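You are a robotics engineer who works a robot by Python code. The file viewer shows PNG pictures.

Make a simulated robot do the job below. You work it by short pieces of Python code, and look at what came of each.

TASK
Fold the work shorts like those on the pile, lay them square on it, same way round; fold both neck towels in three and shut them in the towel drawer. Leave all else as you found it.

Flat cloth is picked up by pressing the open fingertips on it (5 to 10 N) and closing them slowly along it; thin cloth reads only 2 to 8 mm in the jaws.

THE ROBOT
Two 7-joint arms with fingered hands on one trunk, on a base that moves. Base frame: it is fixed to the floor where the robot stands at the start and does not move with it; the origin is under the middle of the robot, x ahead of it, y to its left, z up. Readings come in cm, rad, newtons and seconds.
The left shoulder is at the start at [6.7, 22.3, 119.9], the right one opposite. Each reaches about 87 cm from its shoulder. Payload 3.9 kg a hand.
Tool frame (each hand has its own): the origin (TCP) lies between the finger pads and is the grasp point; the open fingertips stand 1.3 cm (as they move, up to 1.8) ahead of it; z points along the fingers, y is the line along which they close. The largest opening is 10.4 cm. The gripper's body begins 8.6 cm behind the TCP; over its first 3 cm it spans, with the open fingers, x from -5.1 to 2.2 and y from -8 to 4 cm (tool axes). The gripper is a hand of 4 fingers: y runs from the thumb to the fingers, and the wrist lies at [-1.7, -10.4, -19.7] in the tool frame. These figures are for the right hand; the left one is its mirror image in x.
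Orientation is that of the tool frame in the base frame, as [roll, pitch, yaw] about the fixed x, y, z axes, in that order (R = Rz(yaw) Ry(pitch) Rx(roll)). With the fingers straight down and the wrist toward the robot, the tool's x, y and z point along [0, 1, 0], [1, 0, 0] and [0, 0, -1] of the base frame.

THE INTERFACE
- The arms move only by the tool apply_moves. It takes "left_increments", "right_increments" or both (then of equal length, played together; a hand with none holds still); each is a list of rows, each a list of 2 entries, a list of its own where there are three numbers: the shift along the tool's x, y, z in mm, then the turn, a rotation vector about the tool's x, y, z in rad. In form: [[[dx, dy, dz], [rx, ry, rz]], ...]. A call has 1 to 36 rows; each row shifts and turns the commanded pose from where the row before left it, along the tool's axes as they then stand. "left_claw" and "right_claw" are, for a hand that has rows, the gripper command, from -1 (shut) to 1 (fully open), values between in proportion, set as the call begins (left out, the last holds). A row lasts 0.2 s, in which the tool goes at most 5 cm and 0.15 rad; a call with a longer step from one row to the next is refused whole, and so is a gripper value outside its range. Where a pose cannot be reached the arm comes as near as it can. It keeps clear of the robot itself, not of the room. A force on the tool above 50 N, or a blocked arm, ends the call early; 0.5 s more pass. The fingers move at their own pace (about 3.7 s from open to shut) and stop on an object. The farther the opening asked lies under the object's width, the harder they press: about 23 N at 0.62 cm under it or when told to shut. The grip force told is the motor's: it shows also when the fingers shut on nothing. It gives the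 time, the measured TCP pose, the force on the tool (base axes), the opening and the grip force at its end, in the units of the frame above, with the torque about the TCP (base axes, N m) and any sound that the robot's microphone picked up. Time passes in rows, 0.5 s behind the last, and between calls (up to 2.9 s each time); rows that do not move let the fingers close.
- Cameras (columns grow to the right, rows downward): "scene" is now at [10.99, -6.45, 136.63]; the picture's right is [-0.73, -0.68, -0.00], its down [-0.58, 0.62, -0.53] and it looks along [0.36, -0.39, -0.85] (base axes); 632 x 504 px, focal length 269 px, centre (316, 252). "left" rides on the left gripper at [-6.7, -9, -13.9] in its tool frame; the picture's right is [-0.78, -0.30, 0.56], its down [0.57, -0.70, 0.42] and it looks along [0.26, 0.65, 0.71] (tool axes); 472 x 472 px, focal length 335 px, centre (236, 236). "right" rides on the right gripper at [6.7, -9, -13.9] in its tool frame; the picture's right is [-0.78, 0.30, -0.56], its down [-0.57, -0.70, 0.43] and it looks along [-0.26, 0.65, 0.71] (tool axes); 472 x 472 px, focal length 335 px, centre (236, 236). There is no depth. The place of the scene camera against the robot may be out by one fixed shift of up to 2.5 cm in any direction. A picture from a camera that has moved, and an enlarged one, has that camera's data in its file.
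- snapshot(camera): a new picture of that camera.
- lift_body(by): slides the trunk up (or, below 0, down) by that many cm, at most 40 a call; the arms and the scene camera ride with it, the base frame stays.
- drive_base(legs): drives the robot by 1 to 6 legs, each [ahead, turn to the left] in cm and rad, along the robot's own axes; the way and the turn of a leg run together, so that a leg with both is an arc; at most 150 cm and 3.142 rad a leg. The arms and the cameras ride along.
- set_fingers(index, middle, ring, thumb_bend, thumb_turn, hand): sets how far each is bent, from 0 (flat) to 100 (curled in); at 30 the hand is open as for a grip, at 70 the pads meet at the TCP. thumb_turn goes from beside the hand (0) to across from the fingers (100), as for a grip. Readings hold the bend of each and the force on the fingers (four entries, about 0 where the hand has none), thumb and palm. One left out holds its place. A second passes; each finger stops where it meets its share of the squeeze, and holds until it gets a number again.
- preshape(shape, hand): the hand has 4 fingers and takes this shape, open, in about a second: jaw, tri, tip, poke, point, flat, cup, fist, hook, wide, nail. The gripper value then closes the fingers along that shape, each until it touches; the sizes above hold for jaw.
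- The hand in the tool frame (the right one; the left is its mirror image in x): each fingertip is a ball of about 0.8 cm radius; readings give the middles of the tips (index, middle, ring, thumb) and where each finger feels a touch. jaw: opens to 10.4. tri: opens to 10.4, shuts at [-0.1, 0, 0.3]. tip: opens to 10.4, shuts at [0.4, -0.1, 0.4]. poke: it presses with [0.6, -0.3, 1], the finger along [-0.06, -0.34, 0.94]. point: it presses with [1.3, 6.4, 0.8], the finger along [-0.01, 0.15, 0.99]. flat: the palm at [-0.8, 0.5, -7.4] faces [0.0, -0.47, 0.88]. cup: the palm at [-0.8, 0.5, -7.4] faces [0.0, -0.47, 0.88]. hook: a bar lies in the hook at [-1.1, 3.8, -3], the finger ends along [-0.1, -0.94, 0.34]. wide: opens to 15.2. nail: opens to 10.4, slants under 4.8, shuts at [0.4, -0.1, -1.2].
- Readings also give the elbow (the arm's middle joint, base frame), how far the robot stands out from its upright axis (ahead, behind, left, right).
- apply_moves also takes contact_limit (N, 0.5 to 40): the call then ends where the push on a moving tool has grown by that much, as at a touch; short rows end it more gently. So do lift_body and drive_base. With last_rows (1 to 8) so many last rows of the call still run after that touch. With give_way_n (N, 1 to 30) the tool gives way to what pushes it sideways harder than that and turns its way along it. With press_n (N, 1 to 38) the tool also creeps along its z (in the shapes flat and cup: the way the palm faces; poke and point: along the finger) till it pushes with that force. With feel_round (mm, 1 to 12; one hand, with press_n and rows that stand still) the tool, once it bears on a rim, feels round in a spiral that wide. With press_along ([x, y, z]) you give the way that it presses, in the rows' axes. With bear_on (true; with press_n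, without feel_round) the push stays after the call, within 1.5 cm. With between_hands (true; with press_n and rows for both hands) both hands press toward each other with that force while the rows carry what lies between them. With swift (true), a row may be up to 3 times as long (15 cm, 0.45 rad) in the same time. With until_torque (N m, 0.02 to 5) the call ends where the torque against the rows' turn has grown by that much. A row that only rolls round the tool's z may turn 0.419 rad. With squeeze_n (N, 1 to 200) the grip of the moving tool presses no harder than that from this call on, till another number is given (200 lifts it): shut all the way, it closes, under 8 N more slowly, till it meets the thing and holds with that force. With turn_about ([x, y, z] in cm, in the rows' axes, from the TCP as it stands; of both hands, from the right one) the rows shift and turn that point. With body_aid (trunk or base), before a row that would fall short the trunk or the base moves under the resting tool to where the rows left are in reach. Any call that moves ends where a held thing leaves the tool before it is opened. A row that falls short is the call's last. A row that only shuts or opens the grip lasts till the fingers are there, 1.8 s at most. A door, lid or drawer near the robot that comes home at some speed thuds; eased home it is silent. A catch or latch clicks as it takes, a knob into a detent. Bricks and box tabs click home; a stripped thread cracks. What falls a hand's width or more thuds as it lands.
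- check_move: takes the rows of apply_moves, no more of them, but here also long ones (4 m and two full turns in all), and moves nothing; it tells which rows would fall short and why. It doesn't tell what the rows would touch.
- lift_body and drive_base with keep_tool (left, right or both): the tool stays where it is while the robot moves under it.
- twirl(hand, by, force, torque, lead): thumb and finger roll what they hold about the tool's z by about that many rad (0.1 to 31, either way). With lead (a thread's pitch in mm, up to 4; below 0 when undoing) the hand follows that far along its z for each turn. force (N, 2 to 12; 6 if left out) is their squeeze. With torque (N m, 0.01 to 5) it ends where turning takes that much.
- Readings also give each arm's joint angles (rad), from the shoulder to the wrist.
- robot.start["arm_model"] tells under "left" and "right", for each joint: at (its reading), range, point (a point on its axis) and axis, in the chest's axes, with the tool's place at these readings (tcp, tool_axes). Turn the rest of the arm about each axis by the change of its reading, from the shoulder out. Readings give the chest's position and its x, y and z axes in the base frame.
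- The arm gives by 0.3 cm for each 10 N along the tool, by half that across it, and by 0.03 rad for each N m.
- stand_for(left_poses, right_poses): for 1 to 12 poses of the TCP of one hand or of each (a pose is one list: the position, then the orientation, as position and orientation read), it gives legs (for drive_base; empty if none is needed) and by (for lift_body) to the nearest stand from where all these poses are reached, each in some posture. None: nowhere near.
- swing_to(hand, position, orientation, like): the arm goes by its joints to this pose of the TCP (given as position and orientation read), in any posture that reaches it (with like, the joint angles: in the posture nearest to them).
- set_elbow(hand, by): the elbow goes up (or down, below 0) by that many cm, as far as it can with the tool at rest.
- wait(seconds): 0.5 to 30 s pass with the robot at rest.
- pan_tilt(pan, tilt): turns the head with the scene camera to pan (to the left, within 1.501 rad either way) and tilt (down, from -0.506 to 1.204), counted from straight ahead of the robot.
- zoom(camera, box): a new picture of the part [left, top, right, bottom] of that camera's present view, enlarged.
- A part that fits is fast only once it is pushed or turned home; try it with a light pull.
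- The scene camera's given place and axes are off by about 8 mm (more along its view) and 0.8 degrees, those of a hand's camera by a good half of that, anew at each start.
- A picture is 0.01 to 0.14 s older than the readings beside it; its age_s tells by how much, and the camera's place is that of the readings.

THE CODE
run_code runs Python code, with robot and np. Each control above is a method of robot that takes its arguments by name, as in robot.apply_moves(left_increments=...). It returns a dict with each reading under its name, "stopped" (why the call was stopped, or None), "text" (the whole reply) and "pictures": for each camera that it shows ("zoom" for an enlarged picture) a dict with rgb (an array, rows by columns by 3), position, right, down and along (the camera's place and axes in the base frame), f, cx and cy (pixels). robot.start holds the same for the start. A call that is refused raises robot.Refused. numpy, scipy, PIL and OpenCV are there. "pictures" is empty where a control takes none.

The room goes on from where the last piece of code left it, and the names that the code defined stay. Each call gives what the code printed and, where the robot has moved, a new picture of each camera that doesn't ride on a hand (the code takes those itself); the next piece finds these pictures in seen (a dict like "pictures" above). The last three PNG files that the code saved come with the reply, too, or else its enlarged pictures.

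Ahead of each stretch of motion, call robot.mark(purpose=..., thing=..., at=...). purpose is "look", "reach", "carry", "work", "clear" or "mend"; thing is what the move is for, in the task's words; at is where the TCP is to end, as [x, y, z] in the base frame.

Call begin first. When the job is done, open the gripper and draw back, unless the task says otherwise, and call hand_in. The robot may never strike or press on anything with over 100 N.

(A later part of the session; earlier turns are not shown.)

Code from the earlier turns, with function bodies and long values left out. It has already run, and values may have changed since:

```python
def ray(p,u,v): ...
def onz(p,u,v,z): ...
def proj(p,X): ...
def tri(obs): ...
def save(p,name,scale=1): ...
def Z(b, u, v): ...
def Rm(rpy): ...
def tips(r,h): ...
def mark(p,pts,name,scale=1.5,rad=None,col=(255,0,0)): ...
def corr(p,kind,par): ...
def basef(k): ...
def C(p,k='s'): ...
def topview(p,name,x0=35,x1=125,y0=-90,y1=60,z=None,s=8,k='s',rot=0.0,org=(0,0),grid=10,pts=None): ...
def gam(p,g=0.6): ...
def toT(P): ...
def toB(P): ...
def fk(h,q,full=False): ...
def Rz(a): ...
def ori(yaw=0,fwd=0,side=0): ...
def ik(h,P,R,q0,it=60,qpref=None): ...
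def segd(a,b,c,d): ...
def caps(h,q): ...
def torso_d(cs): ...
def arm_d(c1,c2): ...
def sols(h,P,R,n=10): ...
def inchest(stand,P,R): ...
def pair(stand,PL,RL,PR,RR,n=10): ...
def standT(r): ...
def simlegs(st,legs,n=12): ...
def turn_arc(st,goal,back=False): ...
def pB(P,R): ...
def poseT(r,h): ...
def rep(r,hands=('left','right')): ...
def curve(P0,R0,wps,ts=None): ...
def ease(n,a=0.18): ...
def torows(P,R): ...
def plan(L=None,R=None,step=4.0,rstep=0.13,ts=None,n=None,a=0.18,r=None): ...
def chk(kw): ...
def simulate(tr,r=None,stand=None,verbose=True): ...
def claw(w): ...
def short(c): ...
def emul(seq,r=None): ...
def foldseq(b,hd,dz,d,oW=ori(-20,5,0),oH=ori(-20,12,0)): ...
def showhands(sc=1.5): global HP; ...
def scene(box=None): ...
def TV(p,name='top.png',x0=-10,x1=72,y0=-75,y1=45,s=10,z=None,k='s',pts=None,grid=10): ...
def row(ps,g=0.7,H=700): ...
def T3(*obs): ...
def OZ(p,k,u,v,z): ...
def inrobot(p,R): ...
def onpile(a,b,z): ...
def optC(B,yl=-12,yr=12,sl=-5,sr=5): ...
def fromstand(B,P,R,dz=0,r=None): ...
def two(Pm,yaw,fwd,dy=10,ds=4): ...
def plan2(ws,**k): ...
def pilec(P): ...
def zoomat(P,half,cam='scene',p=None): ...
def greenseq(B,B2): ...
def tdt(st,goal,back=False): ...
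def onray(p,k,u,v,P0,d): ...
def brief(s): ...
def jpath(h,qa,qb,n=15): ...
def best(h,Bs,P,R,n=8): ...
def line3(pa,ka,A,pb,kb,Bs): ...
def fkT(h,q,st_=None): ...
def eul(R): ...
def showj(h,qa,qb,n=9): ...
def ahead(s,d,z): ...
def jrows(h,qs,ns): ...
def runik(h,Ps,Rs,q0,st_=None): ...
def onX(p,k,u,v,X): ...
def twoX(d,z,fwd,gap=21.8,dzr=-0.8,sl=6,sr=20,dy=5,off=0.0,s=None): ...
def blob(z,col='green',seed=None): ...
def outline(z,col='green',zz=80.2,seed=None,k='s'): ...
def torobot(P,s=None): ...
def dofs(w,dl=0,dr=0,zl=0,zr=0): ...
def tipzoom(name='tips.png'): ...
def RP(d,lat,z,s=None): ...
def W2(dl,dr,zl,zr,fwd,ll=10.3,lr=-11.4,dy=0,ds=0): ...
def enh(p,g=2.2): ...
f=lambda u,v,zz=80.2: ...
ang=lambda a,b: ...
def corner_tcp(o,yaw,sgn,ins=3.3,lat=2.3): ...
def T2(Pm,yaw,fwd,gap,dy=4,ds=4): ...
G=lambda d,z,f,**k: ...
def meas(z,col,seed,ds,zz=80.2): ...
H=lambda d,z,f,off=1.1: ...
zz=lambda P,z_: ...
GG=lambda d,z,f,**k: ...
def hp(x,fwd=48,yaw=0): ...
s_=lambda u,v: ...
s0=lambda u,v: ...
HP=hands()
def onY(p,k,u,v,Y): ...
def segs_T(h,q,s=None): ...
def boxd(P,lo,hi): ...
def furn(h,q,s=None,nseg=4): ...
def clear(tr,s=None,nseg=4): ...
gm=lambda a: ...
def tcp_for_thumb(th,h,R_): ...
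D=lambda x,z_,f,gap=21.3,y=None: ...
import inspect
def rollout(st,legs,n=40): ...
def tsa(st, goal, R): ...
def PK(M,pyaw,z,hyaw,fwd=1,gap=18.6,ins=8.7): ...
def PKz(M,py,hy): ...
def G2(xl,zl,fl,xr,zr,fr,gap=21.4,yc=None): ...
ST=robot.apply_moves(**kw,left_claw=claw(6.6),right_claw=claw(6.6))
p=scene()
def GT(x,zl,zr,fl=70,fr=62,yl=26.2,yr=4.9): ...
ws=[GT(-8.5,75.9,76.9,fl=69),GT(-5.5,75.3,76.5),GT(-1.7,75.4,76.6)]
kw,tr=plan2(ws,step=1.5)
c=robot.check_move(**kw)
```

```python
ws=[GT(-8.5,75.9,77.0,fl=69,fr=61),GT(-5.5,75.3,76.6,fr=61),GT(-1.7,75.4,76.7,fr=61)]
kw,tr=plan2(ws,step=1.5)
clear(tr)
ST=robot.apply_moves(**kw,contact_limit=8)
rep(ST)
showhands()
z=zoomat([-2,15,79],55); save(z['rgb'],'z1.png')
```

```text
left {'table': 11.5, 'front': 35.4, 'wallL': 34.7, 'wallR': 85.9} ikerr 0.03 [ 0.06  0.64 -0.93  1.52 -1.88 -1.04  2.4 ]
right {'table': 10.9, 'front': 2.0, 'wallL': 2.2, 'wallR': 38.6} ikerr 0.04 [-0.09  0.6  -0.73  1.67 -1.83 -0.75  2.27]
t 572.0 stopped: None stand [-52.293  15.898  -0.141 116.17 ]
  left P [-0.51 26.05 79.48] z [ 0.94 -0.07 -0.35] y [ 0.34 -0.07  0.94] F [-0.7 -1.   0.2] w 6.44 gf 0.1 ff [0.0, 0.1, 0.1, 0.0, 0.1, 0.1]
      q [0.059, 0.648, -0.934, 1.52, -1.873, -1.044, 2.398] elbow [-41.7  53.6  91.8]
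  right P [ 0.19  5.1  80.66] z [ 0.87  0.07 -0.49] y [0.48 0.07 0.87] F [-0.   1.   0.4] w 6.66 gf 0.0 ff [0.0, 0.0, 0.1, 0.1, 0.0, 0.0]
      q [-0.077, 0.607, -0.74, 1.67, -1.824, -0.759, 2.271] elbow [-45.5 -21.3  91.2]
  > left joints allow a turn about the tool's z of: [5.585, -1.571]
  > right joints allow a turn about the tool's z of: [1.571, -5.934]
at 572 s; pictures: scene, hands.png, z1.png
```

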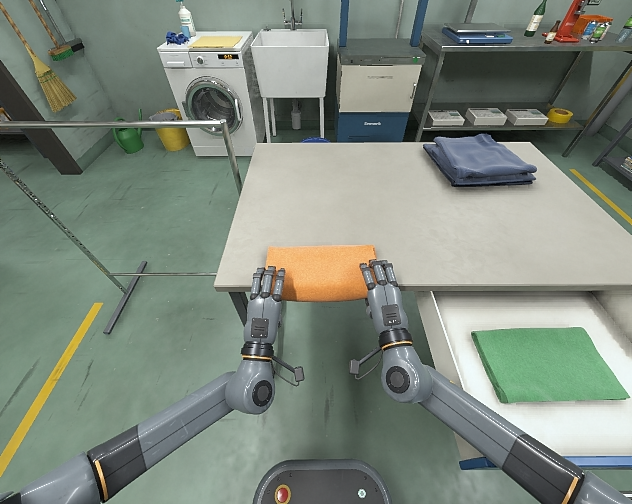

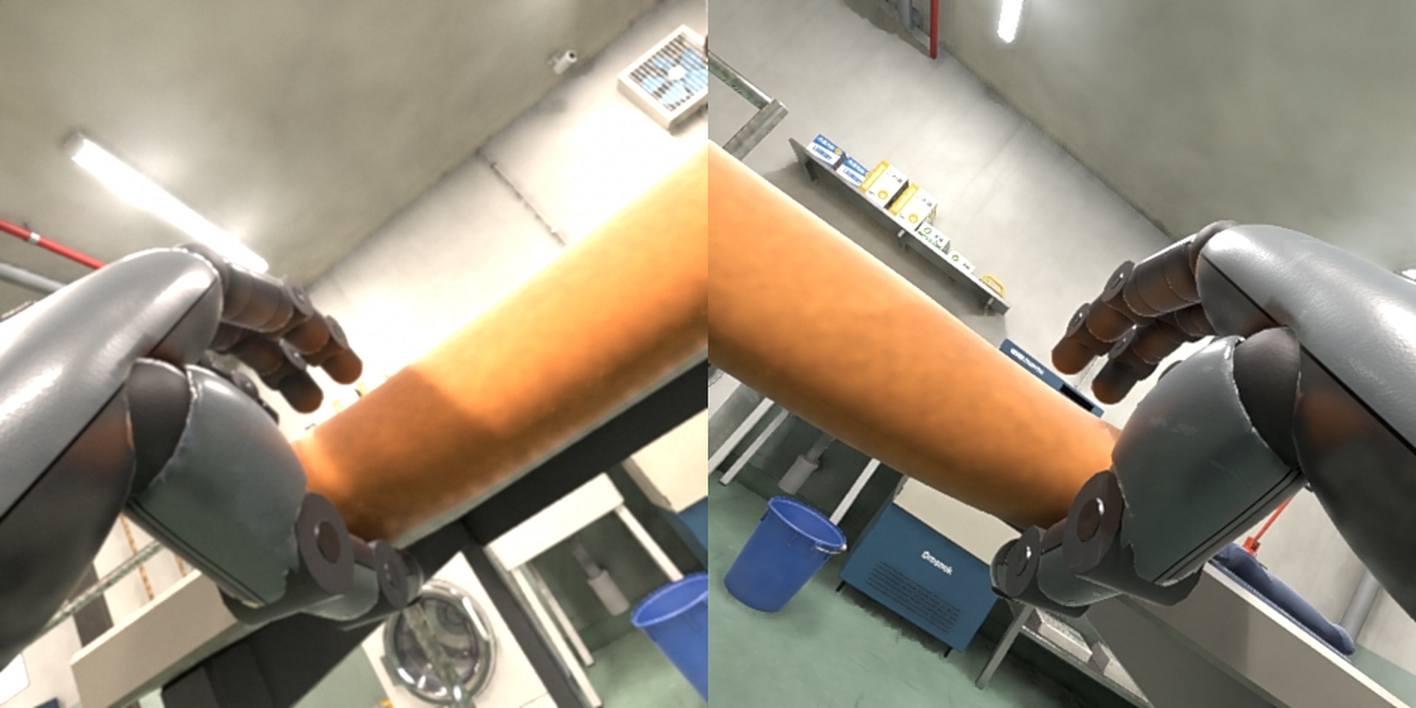

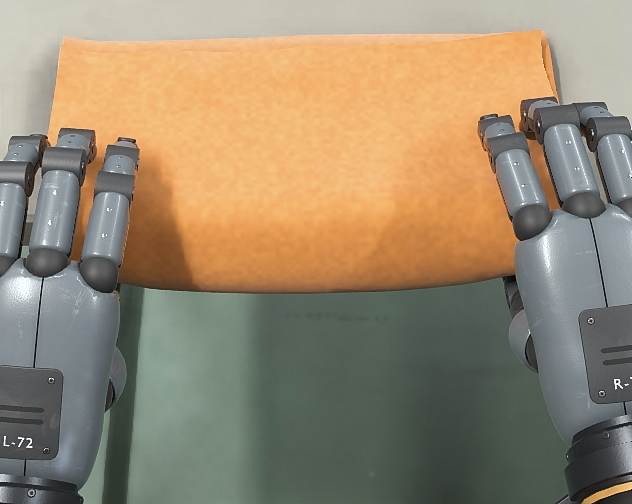

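```python
zl_=robot.zoom(camera='left',box=[170,270,340,440])['pictures']['zoom']
zr_=robot.zoom(camera='right',box=[132,270,302,440])['pictures']['zoom']
from PIL import Image
def gam(a,g=0.6): return (255*(a/255.)**g).astype(np.uint8)
Image.fromarray(np.hstack([gam(zl_['rgb']),gam(zr_['rgb'])])).resize((1416,708),Image.LANCZOS).save('z2.png')
z=zoomat([-2,15,79],75); save(z['rgb'],'z1.png')
for z_ in [76,77,78,79]:
    print(z_,[OZ(z,'s',u,v,z_).tolist() for u,v in [(178,278),(316,283),(460,270)]])
```

```text
76 [[-2.1, 25.2, 76.0], [-2.7, 15.2, 76.0], [-1.7, 4.6, 76.0]]
77 [[-2.8, 25.0, 77.0], [-3.3, 15.2, 77.0], [-2.3, 4.9, 77.0]]
78 [[-3.4, 24.9, 78.0], [-3.9, 15.2, 78.0], [-3.0, 5.1, 78.0]]
79 [[-4.0, 24.7, 79.0], [-4.5, 15.3, 79.0], [-3.6, 5.3, 79.0]]
at 572 s; pictures: z2.png, z1.png
```

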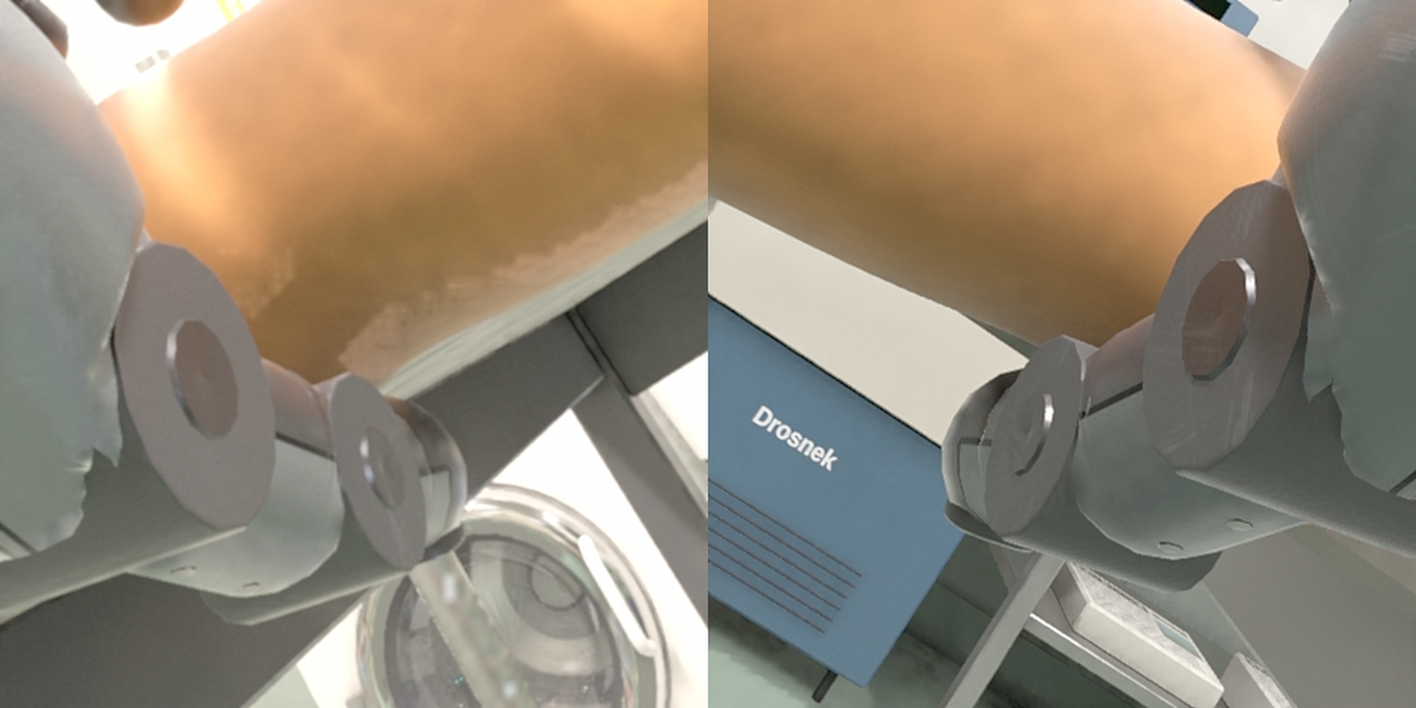

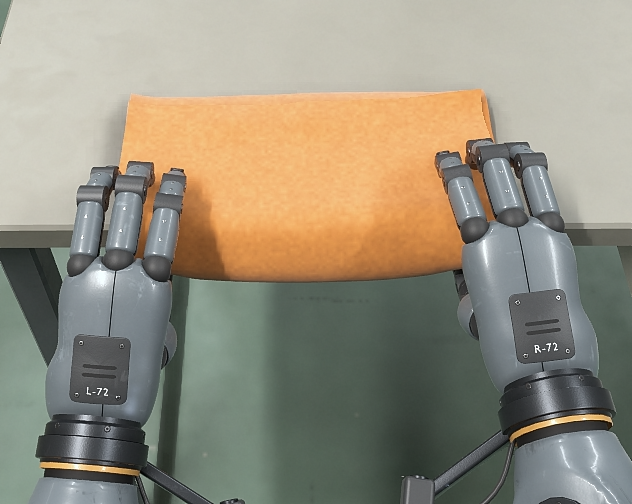

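```python
(PL,RL),(PR,RR)=poseT(ST,'left'),poseT(ST,'right')
Ls=[PL,PL+[0,0,-0.1],PL+[0,0,-0.2],PL+[0.1,0,-0.2],PL+[0.3,0,-0.2],PL+[0.5,0,-0.2]]
Rs=[PR,PR+[0,0,-0.1],PR+[0,0,-0.2],PR+[0.1,0,-0.3],PR+[0.4,0,-0.3],PR+[0.6,0,-0.3]]
ST=robot.apply_moves(left_increments=torows(Ls,[RL]*6),right_increments=torows(Rs,[RR]*6),left_claw=claw(8.4),right_claw=claw(8.8),contact_limit=8)
rep(ST)
print(np.round([toT(t) for t in tips(ST,'left')],1),np.round([toT(t) for t in tips(ST,'right')],1))
showhands()
z=zoomat([-2,15,79],75); save(z['rgb'],'z1.png')
```

```text
t 573.4 stopped: None stand [-52.291  15.888  -0.141 116.17 ]
  left P [-0.05 26.04 79.25] z [ 0.94 -0.07 -0.35] y [ 0.34 -0.07  0.94] F [-0.5 -1.3  0.3] w 8.3 gf 0.2 ff [0.1, 0.1, 0.0, 0.0, 0.0, 0.1]
      q [0.072, 0.641, -0.934, 1.499, -1.873, -1.044, 2.407] elbow [-41.2  53.5  91.7]
  right P [ 0.75  5.08 80.29] z [ 0.87  0.07 -0.49] y [0.48 0.07 0.87] F [-0.5  0.9  0.3] w 8.84 gf 0.0 ff [0.1, 0.0, 0.0, 0.0, 0.0, 0.1]
      q [-0.059, 0.6, -0.742, 1.646, -1.826, -0.759, 2.283] elbow [-45.  -21.1  91.1]
  > left joints allow a turn about the tool's z of: [5.585, -1.571]
  > right joints allow a turn about the tool's z of: [1.571, -5.934]
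[[ 1.9 24.6 83.6]
 [ 2.1 26.7 83.8]
 [ 2.  29.  84.1]
 [-1.6 26.4 74.3]] [[ 3.5  6.7 84.6]
 [ 3.7  4.4 84.8]
 [ 3.7  2.1 84.9]
 [-1.6  4.7 75.5]]
at 573 s; pictures: scene, hands.png, z1.png
```

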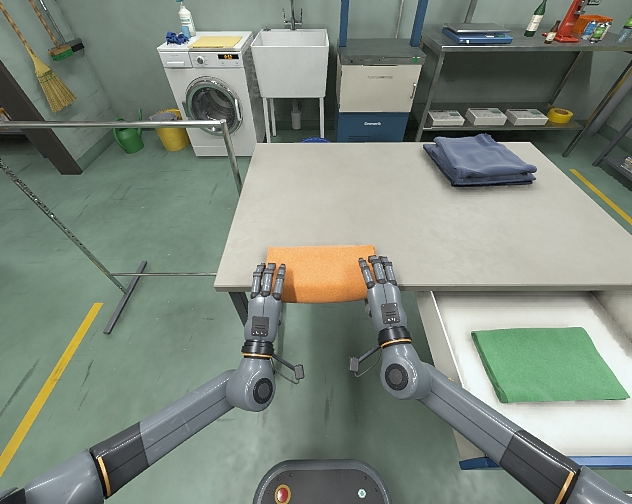

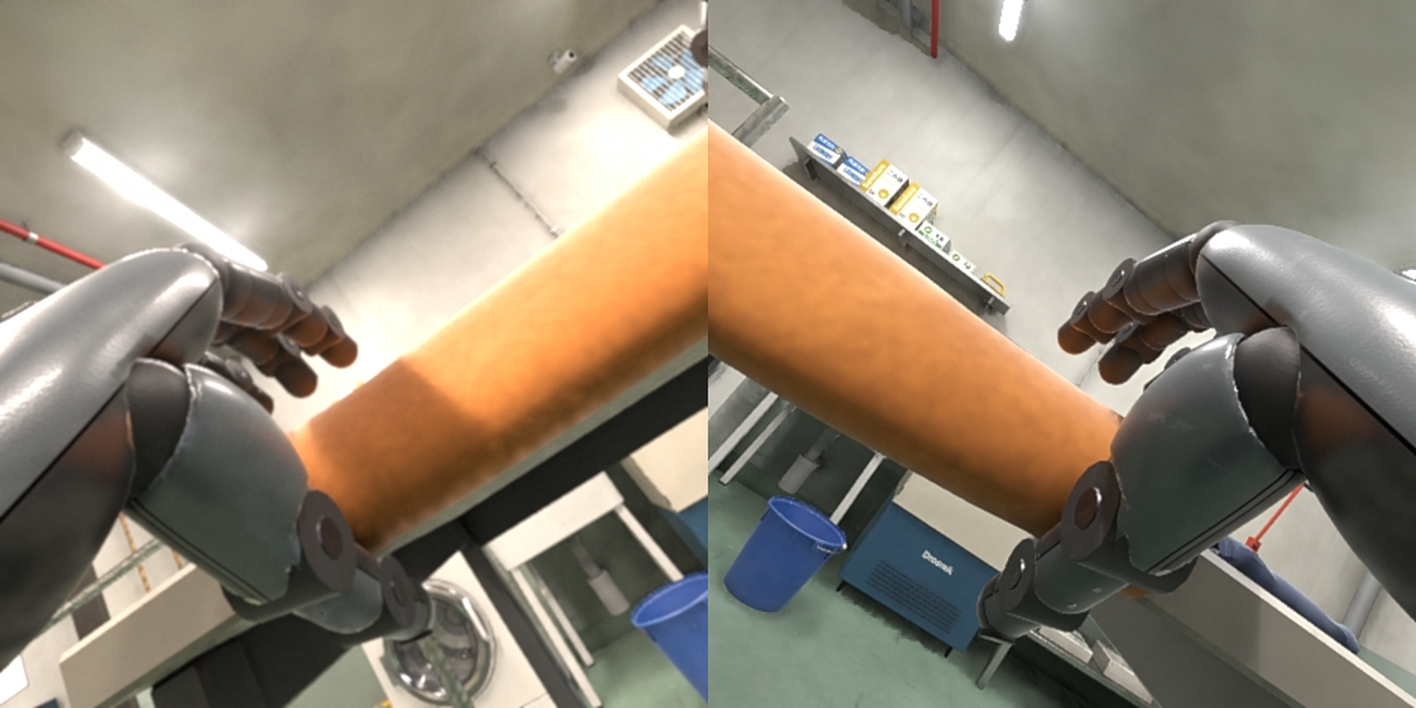

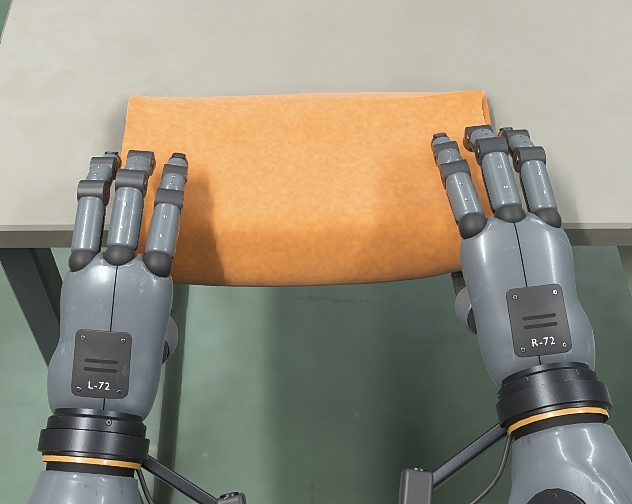

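```python
(PL,RL),(PR,RR)=poseT(ST,'left'),poseT(ST,'right')
ts_=np.linspace(0,1,8)
Ls=[PL+np.array([-1.6*t**1.2,0,2.0*t]) for t in ts_]
Rs=[PR+np.array([-2.8*t,0,1.5*t**1.5]) for t in ts_]
ST=robot.apply_moves(left_increments=torows(Ls,[RL]*8),right_increments=torows(Rs,[RR]*8),left_claw=claw(5.5),right_claw=claw(5.5),contact_limit=8)
rep(ST)
print(np.round([toT(t) for t in tips(ST,'left')],1),np.round([toT(t) for t in tips(ST,'right')],1))
showhands()
z=zoomat([-2,15,79],75); save(z['rgb'],'z1.png')
```

```text
t 575.2 stopped: None stand [-52.312  15.895  -0.141 116.18 ]
  left P [-1.67 26.04 81.22] z [ 0.94 -0.07 -0.35] y [ 0.34 -0.07  0.94] F [-0.4 -1.2  0. ] w 5.56 gf 0.0 ff [0.0, 0.1, 0.0, 0.0, 0.0, 0.0]
      q [0.024, 0.681, -0.923, 1.609, -1.854, -1.035, 2.347] elbow [-42.7  54.5  92.3]
  right P [-2.01  5.11 81.88] z [ 0.87  0.07 -0.49] y [0.48 0.07 0.87] F [-0.   0.7  0.2] w 5.46 gf 0.0 ff [0.2, 0.0, 0.1, 0.0, 0.1, 0.0]
      q [-0.15, 0.621, -0.721, 1.759, -1.833, -0.752, 2.232] elbow [-47.7 -21.6  91.5]
  > left joints allow a turn about the tool's z of: [5.585, -1.92]
  > right joints allow a turn about the tool's z of: [1.571, -5.934]
[[-0.2 24.8 84.3]
 [-0.  26.9 84.4]
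 [-0.1 29.  84.6]
 [-2.6 26.3 77.6]] [[-0.1  6.4 84.7]
 [ 0.1  4.3 84.7]
 [ 0.   2.  84.9]
 [-3.5  4.9 78.5]]
at 575 s; pictures: scene, hands.png, z1.png
```

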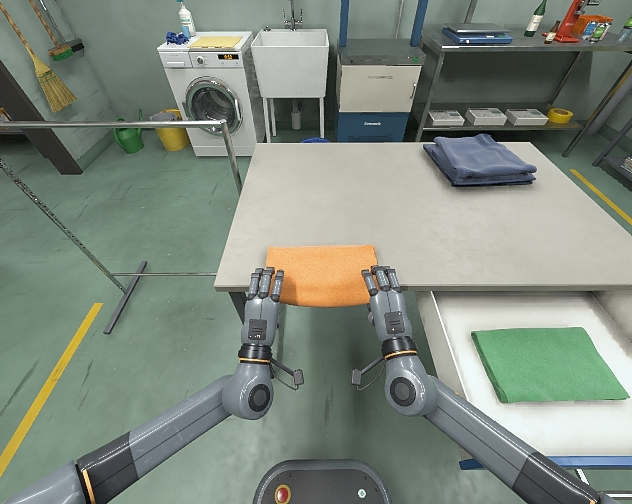

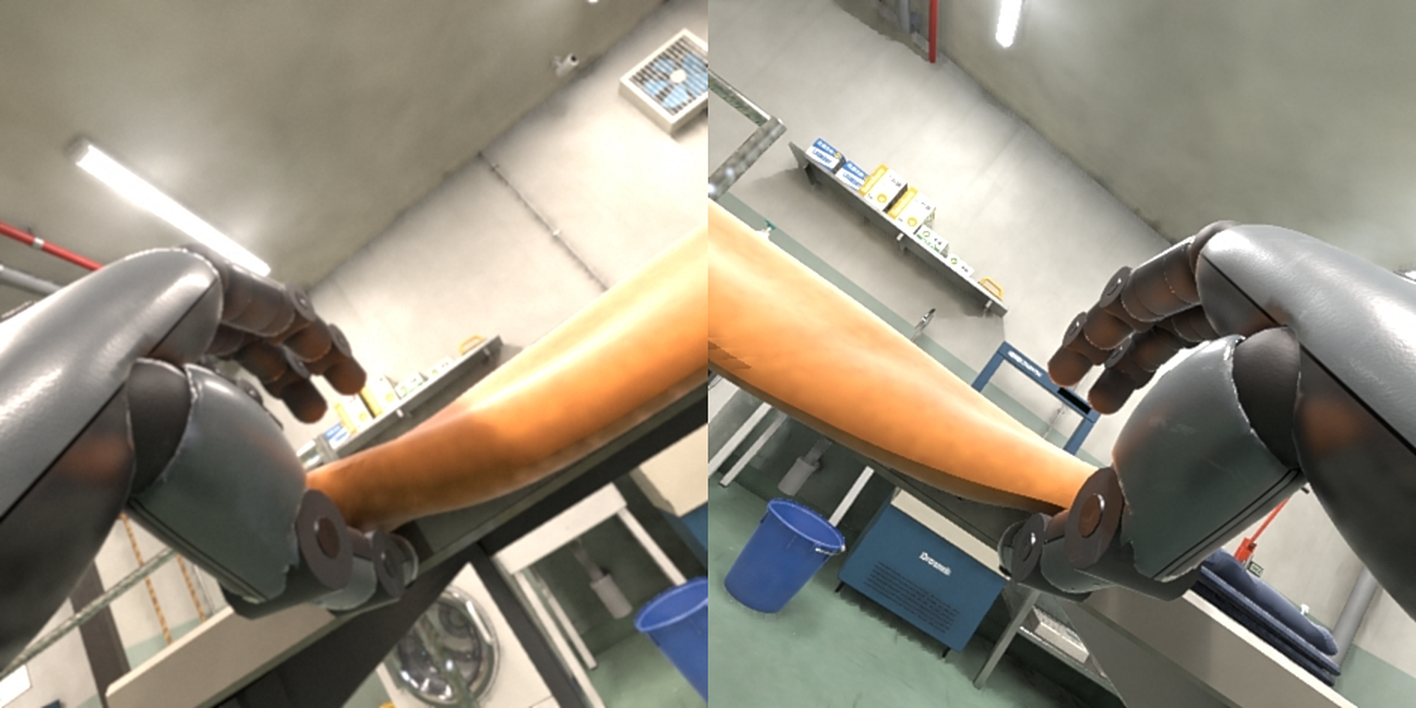

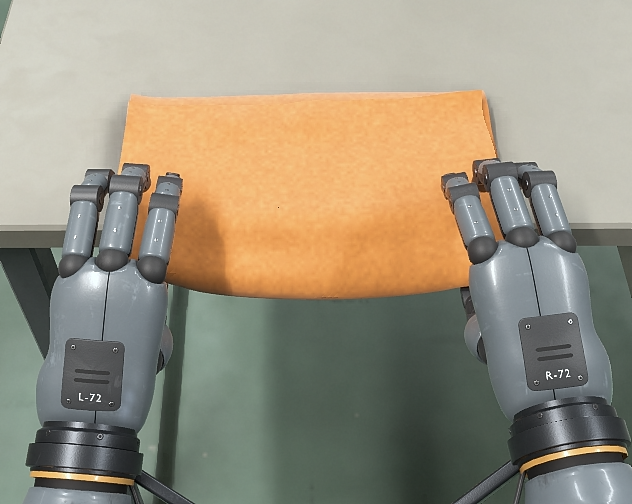

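```python
zl_=robot.zoom(camera='left',box=[170,250,360,440])['pictures']['zoom']
zr_=robot.zoom(camera='right',box=[112,250,302,440])['pictures']['zoom']
Image.fromarray(np.hstack([gam(zl_['rgb']),gam(zr_['rgb'])])).resize((1416,708),Image.LANCZOS).save('z2.png')
for z_ in [79,80,81]:
    print(z_,[OZ(z,'s',u,v,z_).tolist() for u,v in [(168,283),(330,299),(470,288)]])
for X in [-4.5]:
    print(X,'L',[onX(HP['l'],'l',u/1.5,v/1.5,X).tolist() for u,v in [(385,528),(340,460),(520,480),(470,400)]],'R',[onX(HP['r'],'r',(u-708)/1.5,v/1.5,X).tolist() for u,v in [(1050,515),(1085,468),(900,460),(930,360)]])
```

```text
79 [[-4.3, 25.4, 79.0], [-5.7, 14.4, 79.0], [-5.0, 4.8, 79.0]]
80 [[-4.9, 25.3, 80.0], [-6.3, 14.4, 80.0], [-5.6, 5.0, 80.0]]
81 [[-5.5, 25.1, 81.0], [-6.9, 14.5, 81.0], [-6.2, 5.3, 81.0]]
-4.5 L [[-4.5, 25.3, 78.6], [-4.5, 25.5, 80.9], [-4.5, 21.4, 77.8], [-4.5, 21.3, 80.3]] R [[-4.5, 5.2, 79.8], [-4.5, 5.1, 81.5], [-4.5, 9.6, 78.8], [-4.5, 10.5, 81.4]]
at 575 s; pictures: z2.png
```

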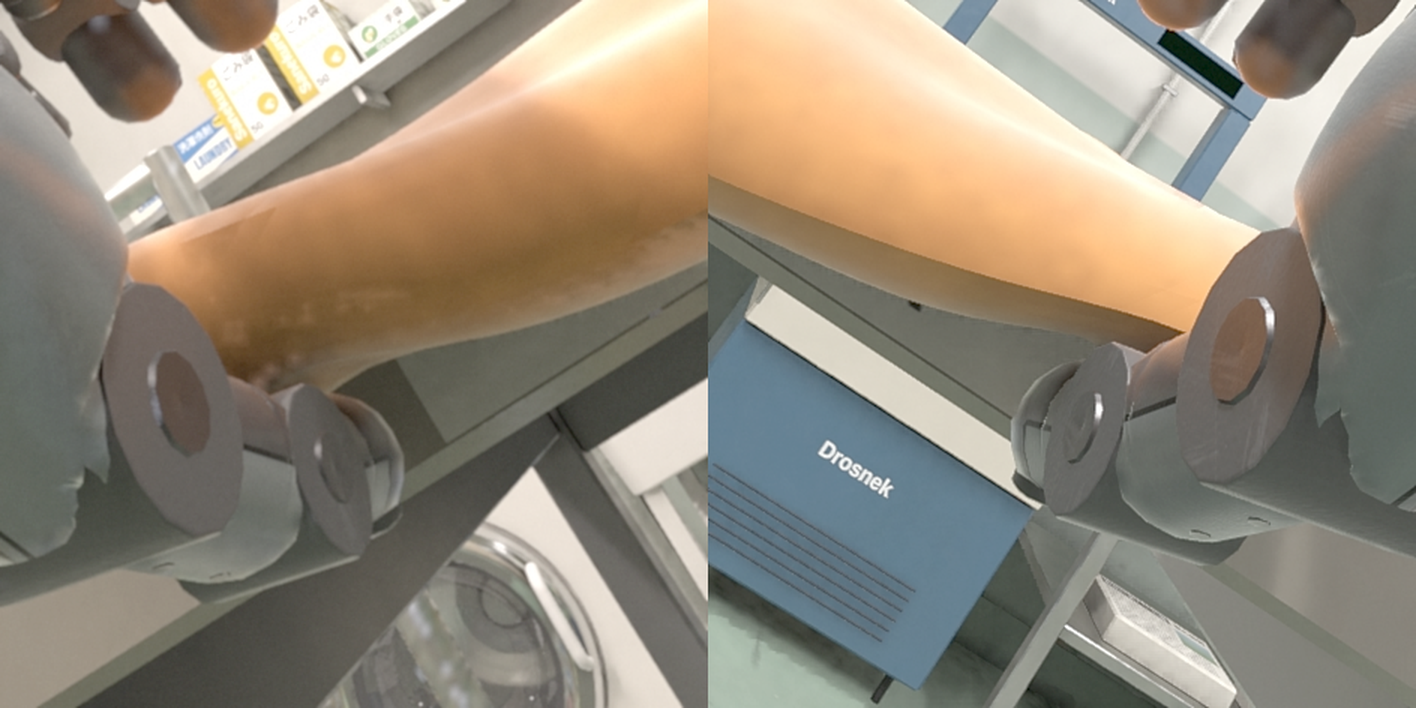

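```python
(PL,RL),(PR,RR)=poseT(ST,'left'),poseT(ST,'right')
dl=[(0,0),(-0.1,0.6),(-0.2,1.5),(0,2.4),(0.5,3.0),(1.2,3.35),(1.8,3.5),(2.1,3.5)]
dr=[(0,0),(0.05,0.5),(0.2,1.3),(0.6,2.1),(1.2,2.7),(1.9,3.0),(2.5,3.15),(2.8,3.2)]
Ls=[PL+np.array([a,0,b]) for a,b in dl];Rs=[PR+np.array([a,0,b]) for a,b in dr]
ST=robot.apply_moves(left_increments=torows(Ls,[RL]*8),right_increments=torows(Rs,[RR]*8),contact_limit=6)
rep(ST)
print(np.round([toT(t) for t in tips(ST,'left')],1),np.round([toT(t) for t in tips(ST,'right')],1))
showhands()
z=zoomat([-2,15,79],75); save(z['rgb'],'z1.png')
```

```text
t 577.9 stopped: None stand [-52.303  15.896  -0.141 116.18 ]
  left P [ 0.45 26.01 84.73] z [ 0.94 -0.07 -0.35] y [ 0.34 -0.07  0.94] F [-0.7 -1.2  0. ] w 5.56 gf 0.1 ff [0.0, 0.0, 0.0, 0.1, 0.0, 0.0]
      q [0.049, 0.698, -0.878, 1.686, -1.782, -0.965, 2.274] elbow [-41.9  54.9  92.7]
  right P [ 0.82  5.1  85.05] z [ 0.87  0.07 -0.49] y [0.48 0.07 0.87] F [-0.4  0.9  0.5] w 5.48 gf 0.1 ff [0.0, 0.0, 0.0, 0.0, 0.0, 0.1]
      q [-0.112, 0.595, -0.668, 1.796, -1.738, -0.674, 2.131] elbow [-46.4 -21.1  91.1]
  > left joints allow a turn about the tool's z of: [5.585, -1.92]
  > right joints allow a turn about the tool's z of: [1.396, -6.109]
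[[ 1.9 24.8 87.8]
 [ 2.1 26.8 87.9]
 [ 2.1 29.  88.1]
 [-0.5 26.2 81.1]] [[ 2.7  6.4 87.9]
 [ 2.9  4.3 87.9]
 [ 2.9  2.  88.1]
 [-0.7  4.9 81.7]]
at 578 s; pictures: scene, hands.png, z1.png
```

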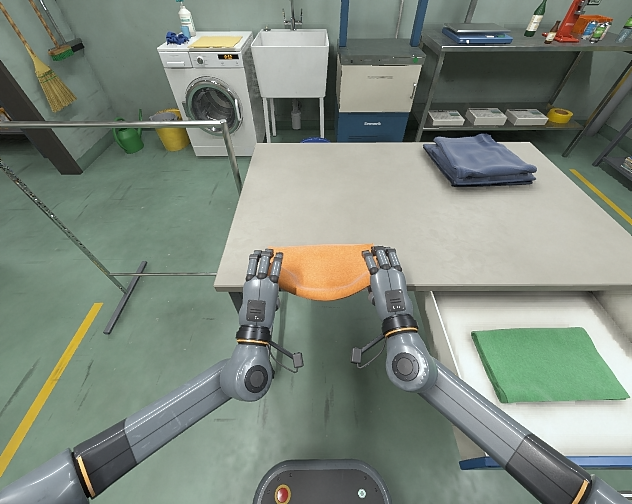

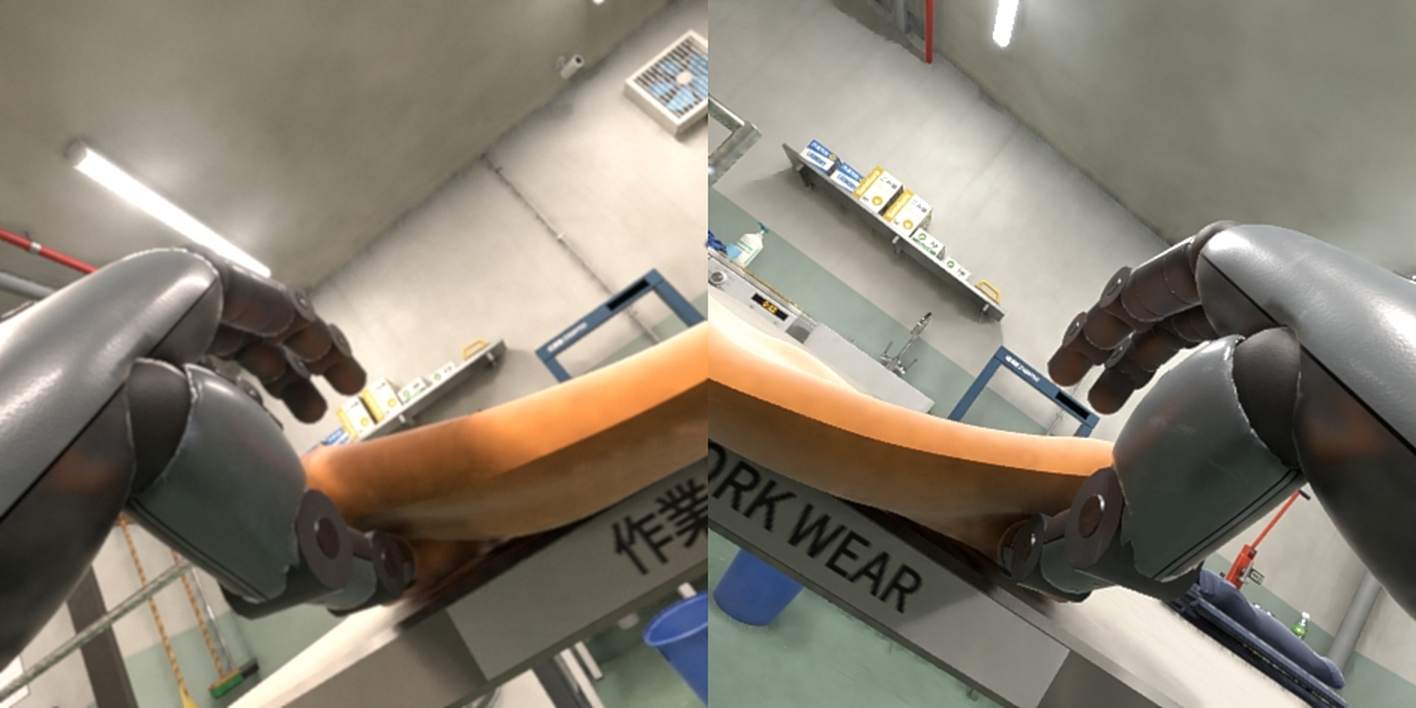

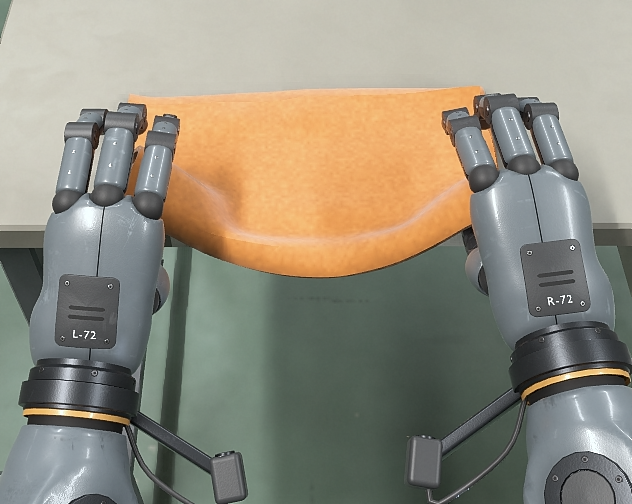

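```python
zl_=robot.zoom(camera='left',box=[170,250,360,440])['pictures']['zoom']
zr_=robot.zoom(camera='right',box=[112,250,302,440])['pictures']['zoom']
Image.fromarray(np.hstack([gam(zl_['rgb'],.5),gam(zr_['rgb'],.5)])).resize((1416,708),Image.LANCZOS).save('z2.png')
for z_ in [81,82,83,84]:
    print(z_,[OZ(z,'s',u,v,z_).tolist() for u,v in [(166,232),(330,277),(470,226)]])
for X in [-2.5,-3.5]:
    print(X,'L',[onX(HP['l'],'l',u/1.5,v/1.5,X).tolist() for u,v in [(360,520),(340,448),(520,468),(470,415)]],'R',[onX(HP['r'],'r',(u-708)/1.5,v/1.5,X).tolist() for u,v in [(1085,474),(1095,440),(900,448),(930,415)]])
z=zoomat([0,15,82],48); save(enh(z['rgb']) if False else z['rgb'],'z1.png')
```

```text
81 [[-1.5, 25.5, 81.0], [-5.2, 14.4, 81.0], [-1.3, 4.6, 81.0]]
82 [[-2.2, 25.4, 82.0], [-5.8, 14.5, 82.0], [-2.0, 4.8, 82.0]]
83 [[-2.9, 25.2, 83.0], [-6.4, 14.5, 83.0], [-2.6, 5.1, 83.0]]
84 [[-3.5, 25.1, 84.0], [-7.0, 14.6, 84.0], [-3.3, 5.3, 84.0]]
-2.5 L [[-2.5, 25.7, 82.7], [-2.5, 25.2, 84.8], [-2.5, 21.2, 81.6], [-2.5, 21.5, 83.4]] R [[-2.5, 5.2, 84.4], [-2.5, 5.5, 85.4], [-2.5, 9.8, 82.3], [-2.5, 9.7, 83.4]]
-3.5 L [[-3.5, 25.4, 82.6], [-3.5, 24.9, 84.5], [-3.5, 21.2, 81.6], [-3.5, 21.4, 83.3]] R [[-3.5, 5.6, 84.4], [-3.5, 5.9, 85.2], [-3.5, 9.8, 82.4], [-3.5, 9.7, 83.4]]
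at 578 s; pictures: z2.png, z1.png
```

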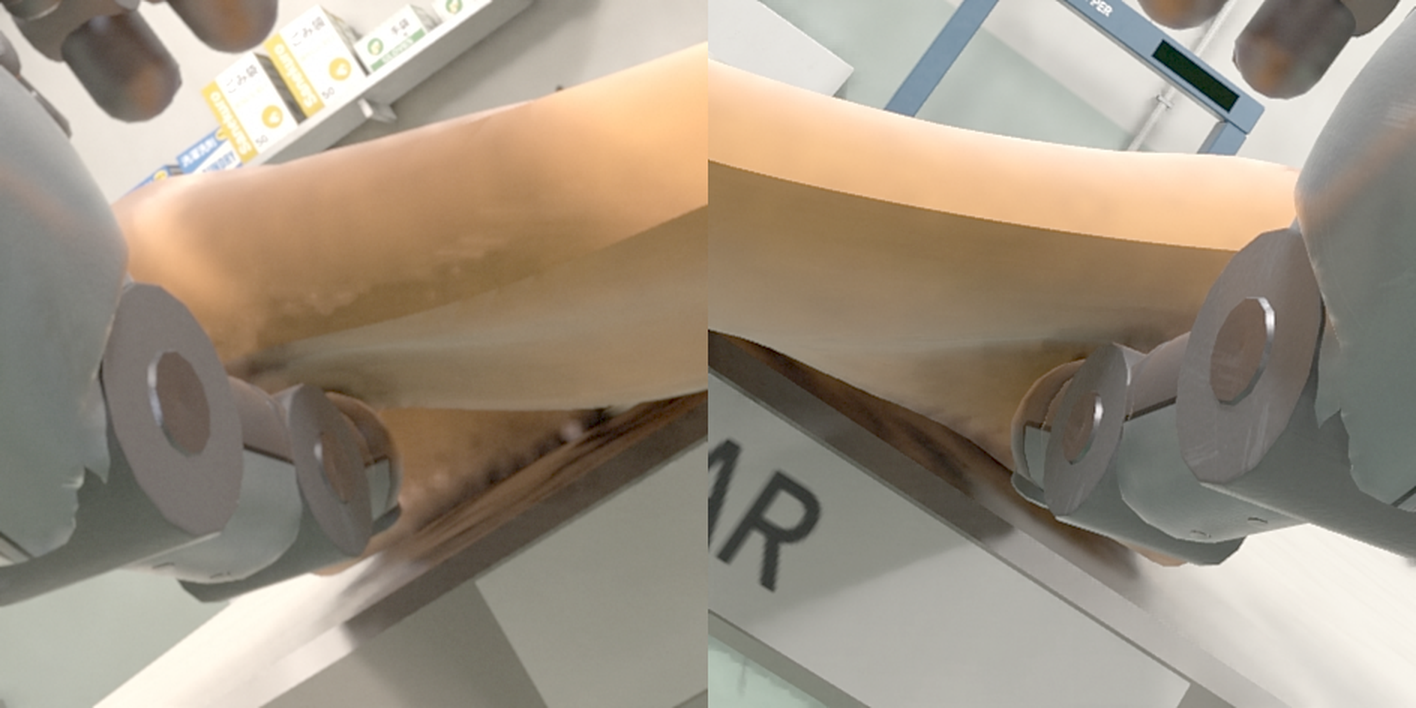

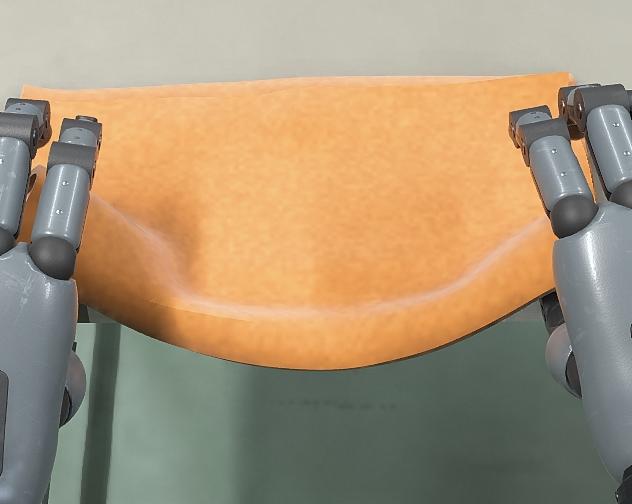

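```python
(PL,RL),(PR,RR)=poseT(ST,'left'),poseT(ST,'right')
thL=toT(tips(ST,'left')[3]);thR=toT(tips(ST,'right')[3])
N=12;Ls=[PL];Rs=[PR];RLs=[RL];RRs=[RR]
for i in range(1,N+1):
    c_=np.clip((i+0.3)/9.5,0,1);r_=np.clip(i/5.5,0,1);r_=r_*r_*(3-2*r_)
    (_,A),(_,B)=G2(0,0,70-23*r_,0,0,61-14*r_)
    tip=np.array([0,-3.65+(3.65-1.0)*c_,0.3])
    Ls.append(thL+np.array([-0.6,0,1.9])*c_-A@tip);Rs.append(thR+np.array([-0.4,0,1.7])*c_-B@tip);RLs.append(A);RRs.append(B)
kw=dict(left_increments=torows(Ls,RLs),right_increments=torows(Rs,RRs))
print(np.round(Ls,1).tolist(),np.round(Rs,1).tolist(),max(np.linalg.norm(x[1]) for x in kw['left_increments']))
c=robot.check_move(**kw);print(c['text'][:30])
assert 'every row' in c['text']
ST=robot.apply_moves(**kw,left_claw=-1,right_claw=-1)
rep(ST)
showhands()
z=zoomat([0,15,82],60); save(z['rgb'],'z1.png')
```

```text
[[0.5, 26.0, 84.7], [0.4, 26.0, 84.5], [0.4, 26.0, 84.4], [0.5, 26.1, 84.2], [0.5, 26.1, 84.1], [0.4, 26.1, 84.0], [0.2, 26.1, 84.0], [-0.1, 26.1, 84.0], [-0.3, 26.2, 83.9], [-0.6, 26.2, 83.9], [-0.7, 26.2, 83.9], [-0.7, 26.2, 83.9], [-0.7, 26.2, 83.9]] [[0.8, 5.1, 85.0], [0.7, 5.1, 84.9], [0.6, 5.1, 84.8], [0.6, 5.0, 84.7], [0.5, 5.0, 84.5], [0.4, 5.0, 84.5], [0.2, 5.0, 84.4], [-0.1, 5.0, 84.4], [-0.3, 5.0, 84.4], [-0.5, 4.9, 84.4], [-0.6, 4.9, 84.3], [-0.6, 4.9, 84.3], [-0.6, 4.9, 84.3]] 0.10736856435258876
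every row is in reach
left fin
t 580.7 stopped: None stand [-52.293  15.898  -0.141 116.11 ]
  left P [-0.67 26.24 83.96] z [ 0.73 -0.07 -0.68] y [ 0.68 -0.07  0.73] F [-0.5 -1.2  0. ] w 0.0 gf 22.9 ff [0.0, 0.0, 0.1, 0.0, 0.1, 0.0]
      q [-0.08, 0.679, -0.785, 1.953, -1.203, -0.733, 1.709] elbow [-45.5  54.7  92.2]
  right P [-0.57  4.95 84.29] z [ 0.72  0.07 -0.69] y [0.68 0.07 0.73] F [0.1 0.8 0.2] w 0.0 gf 22.6 ff [0.0, 0.0, 0.1, 0.1, 0.0, 0.0]
      q [-0.232, 0.476, -0.611, 1.955, -1.241, -0.531, 1.545] elbow [-50.1 -18.1  89.9]
  > left joints allow a turn about the tool's z of: [4.014, -1.396]
  > right joints allow a turn about the tool's z of: [1.047, -4.014]
at 581 s; pictures: scene, hands.png, z1.png
```

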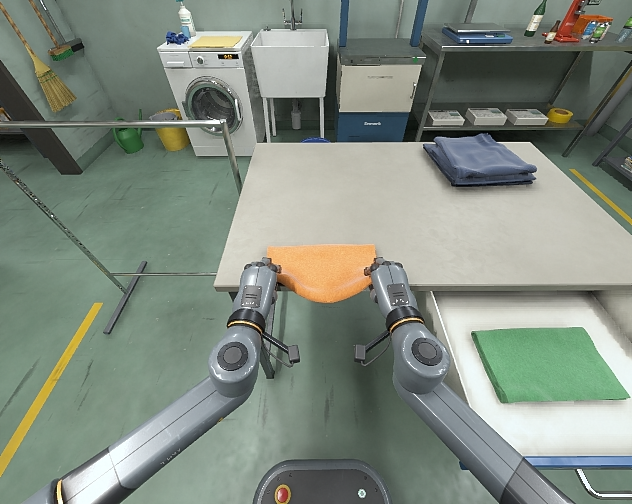

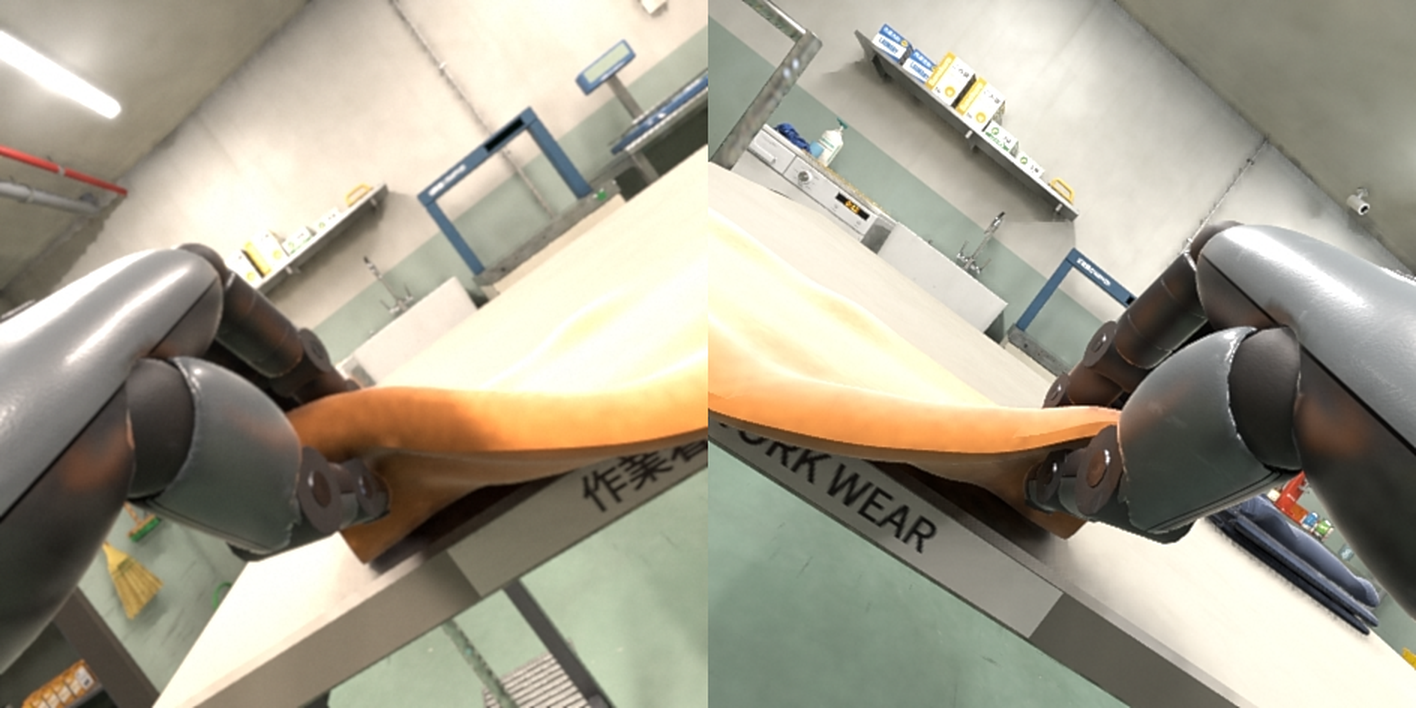

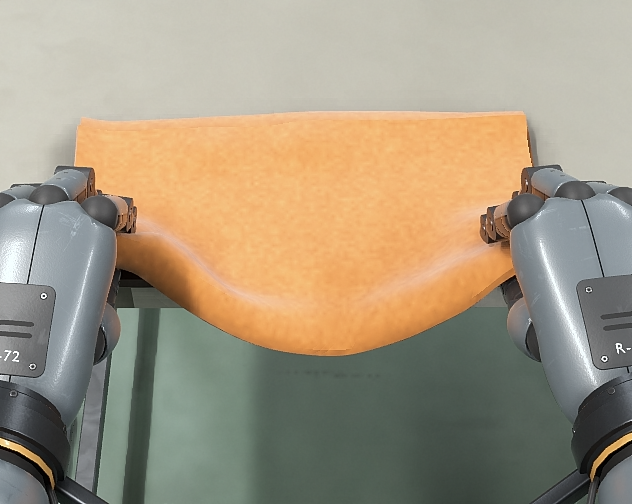

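```python
YC=15.6
ws=[G2(0,89.5,37,0,89.8,37,gap=21.3),G2(2.5,96.8,22,2.5,97.1,22,gap=21.3)]
kw,tr=plan2(ws,step=2.0)
c=robot.check_move(**kw);print(len(kw['left_increments']),c['text'][:30]);simulate(tr)
assert 'every row' in c['text']
robot.mark(purpose='carry',thing='orange neck towel',at=list(toB(np.array([-17.6,-26.2,71.5]))))
ST=robot.apply_moves(**kw)
rep(ST)
showhands()
z=zoomat([2,15,90],70); save(z['rgb'],'z1.png')
```

```text
8 every row is in reach
left fin
ik err 0.01 arm-arm 4.6 torso L,R 8.2 6.0 {'left': array([ 0.342,  0.692, -0.651,  2.314,  0.007, -1.355,  0.963]), 'right': array([ 0.272,  0.534, -0.564,  2.304, -0.037, -1.375,  0.795])}
t 582.9 stopped: None stand [-52.288  15.868  -0.141 116.22 ]
  left P [ 2.56 26.23 96.77] z [ 0.37 -0.07 -0.93] y [ 0.92 -0.07  0.37] F [-0.5 -1.3 -0.5] w 0.0 gf 23.3 ff [0.0, 0.1, 0.0, 0.0, 0.0, 0.0]
      q [0.342, 0.705, -0.656, 2.313, 0.009, -1.344, 0.976] elbow [-33.1  54.8  95.4]
  right P [ 2.43  4.99 97.15] z [ 0.37  0.06 -0.93] y [0.93 0.07 0.37] F [-0.1  0.7 -0.6] w 0.0 gf 22.9 ff [0.0, 0.0, 0.1, 0.1, 0.1, 0.1]
      q [0.269, 0.525, -0.565, 2.302, -0.047, -1.379, 0.787] elbow [-34.8 -19.   92.1]
  > left joints allow a turn about the tool's z of: [4.538, -1.222]
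  > right joints allow a turn about the tool's z of: [1.222, -4.538]
at 584 s; pictures: scene, hands.png, z1.png
```

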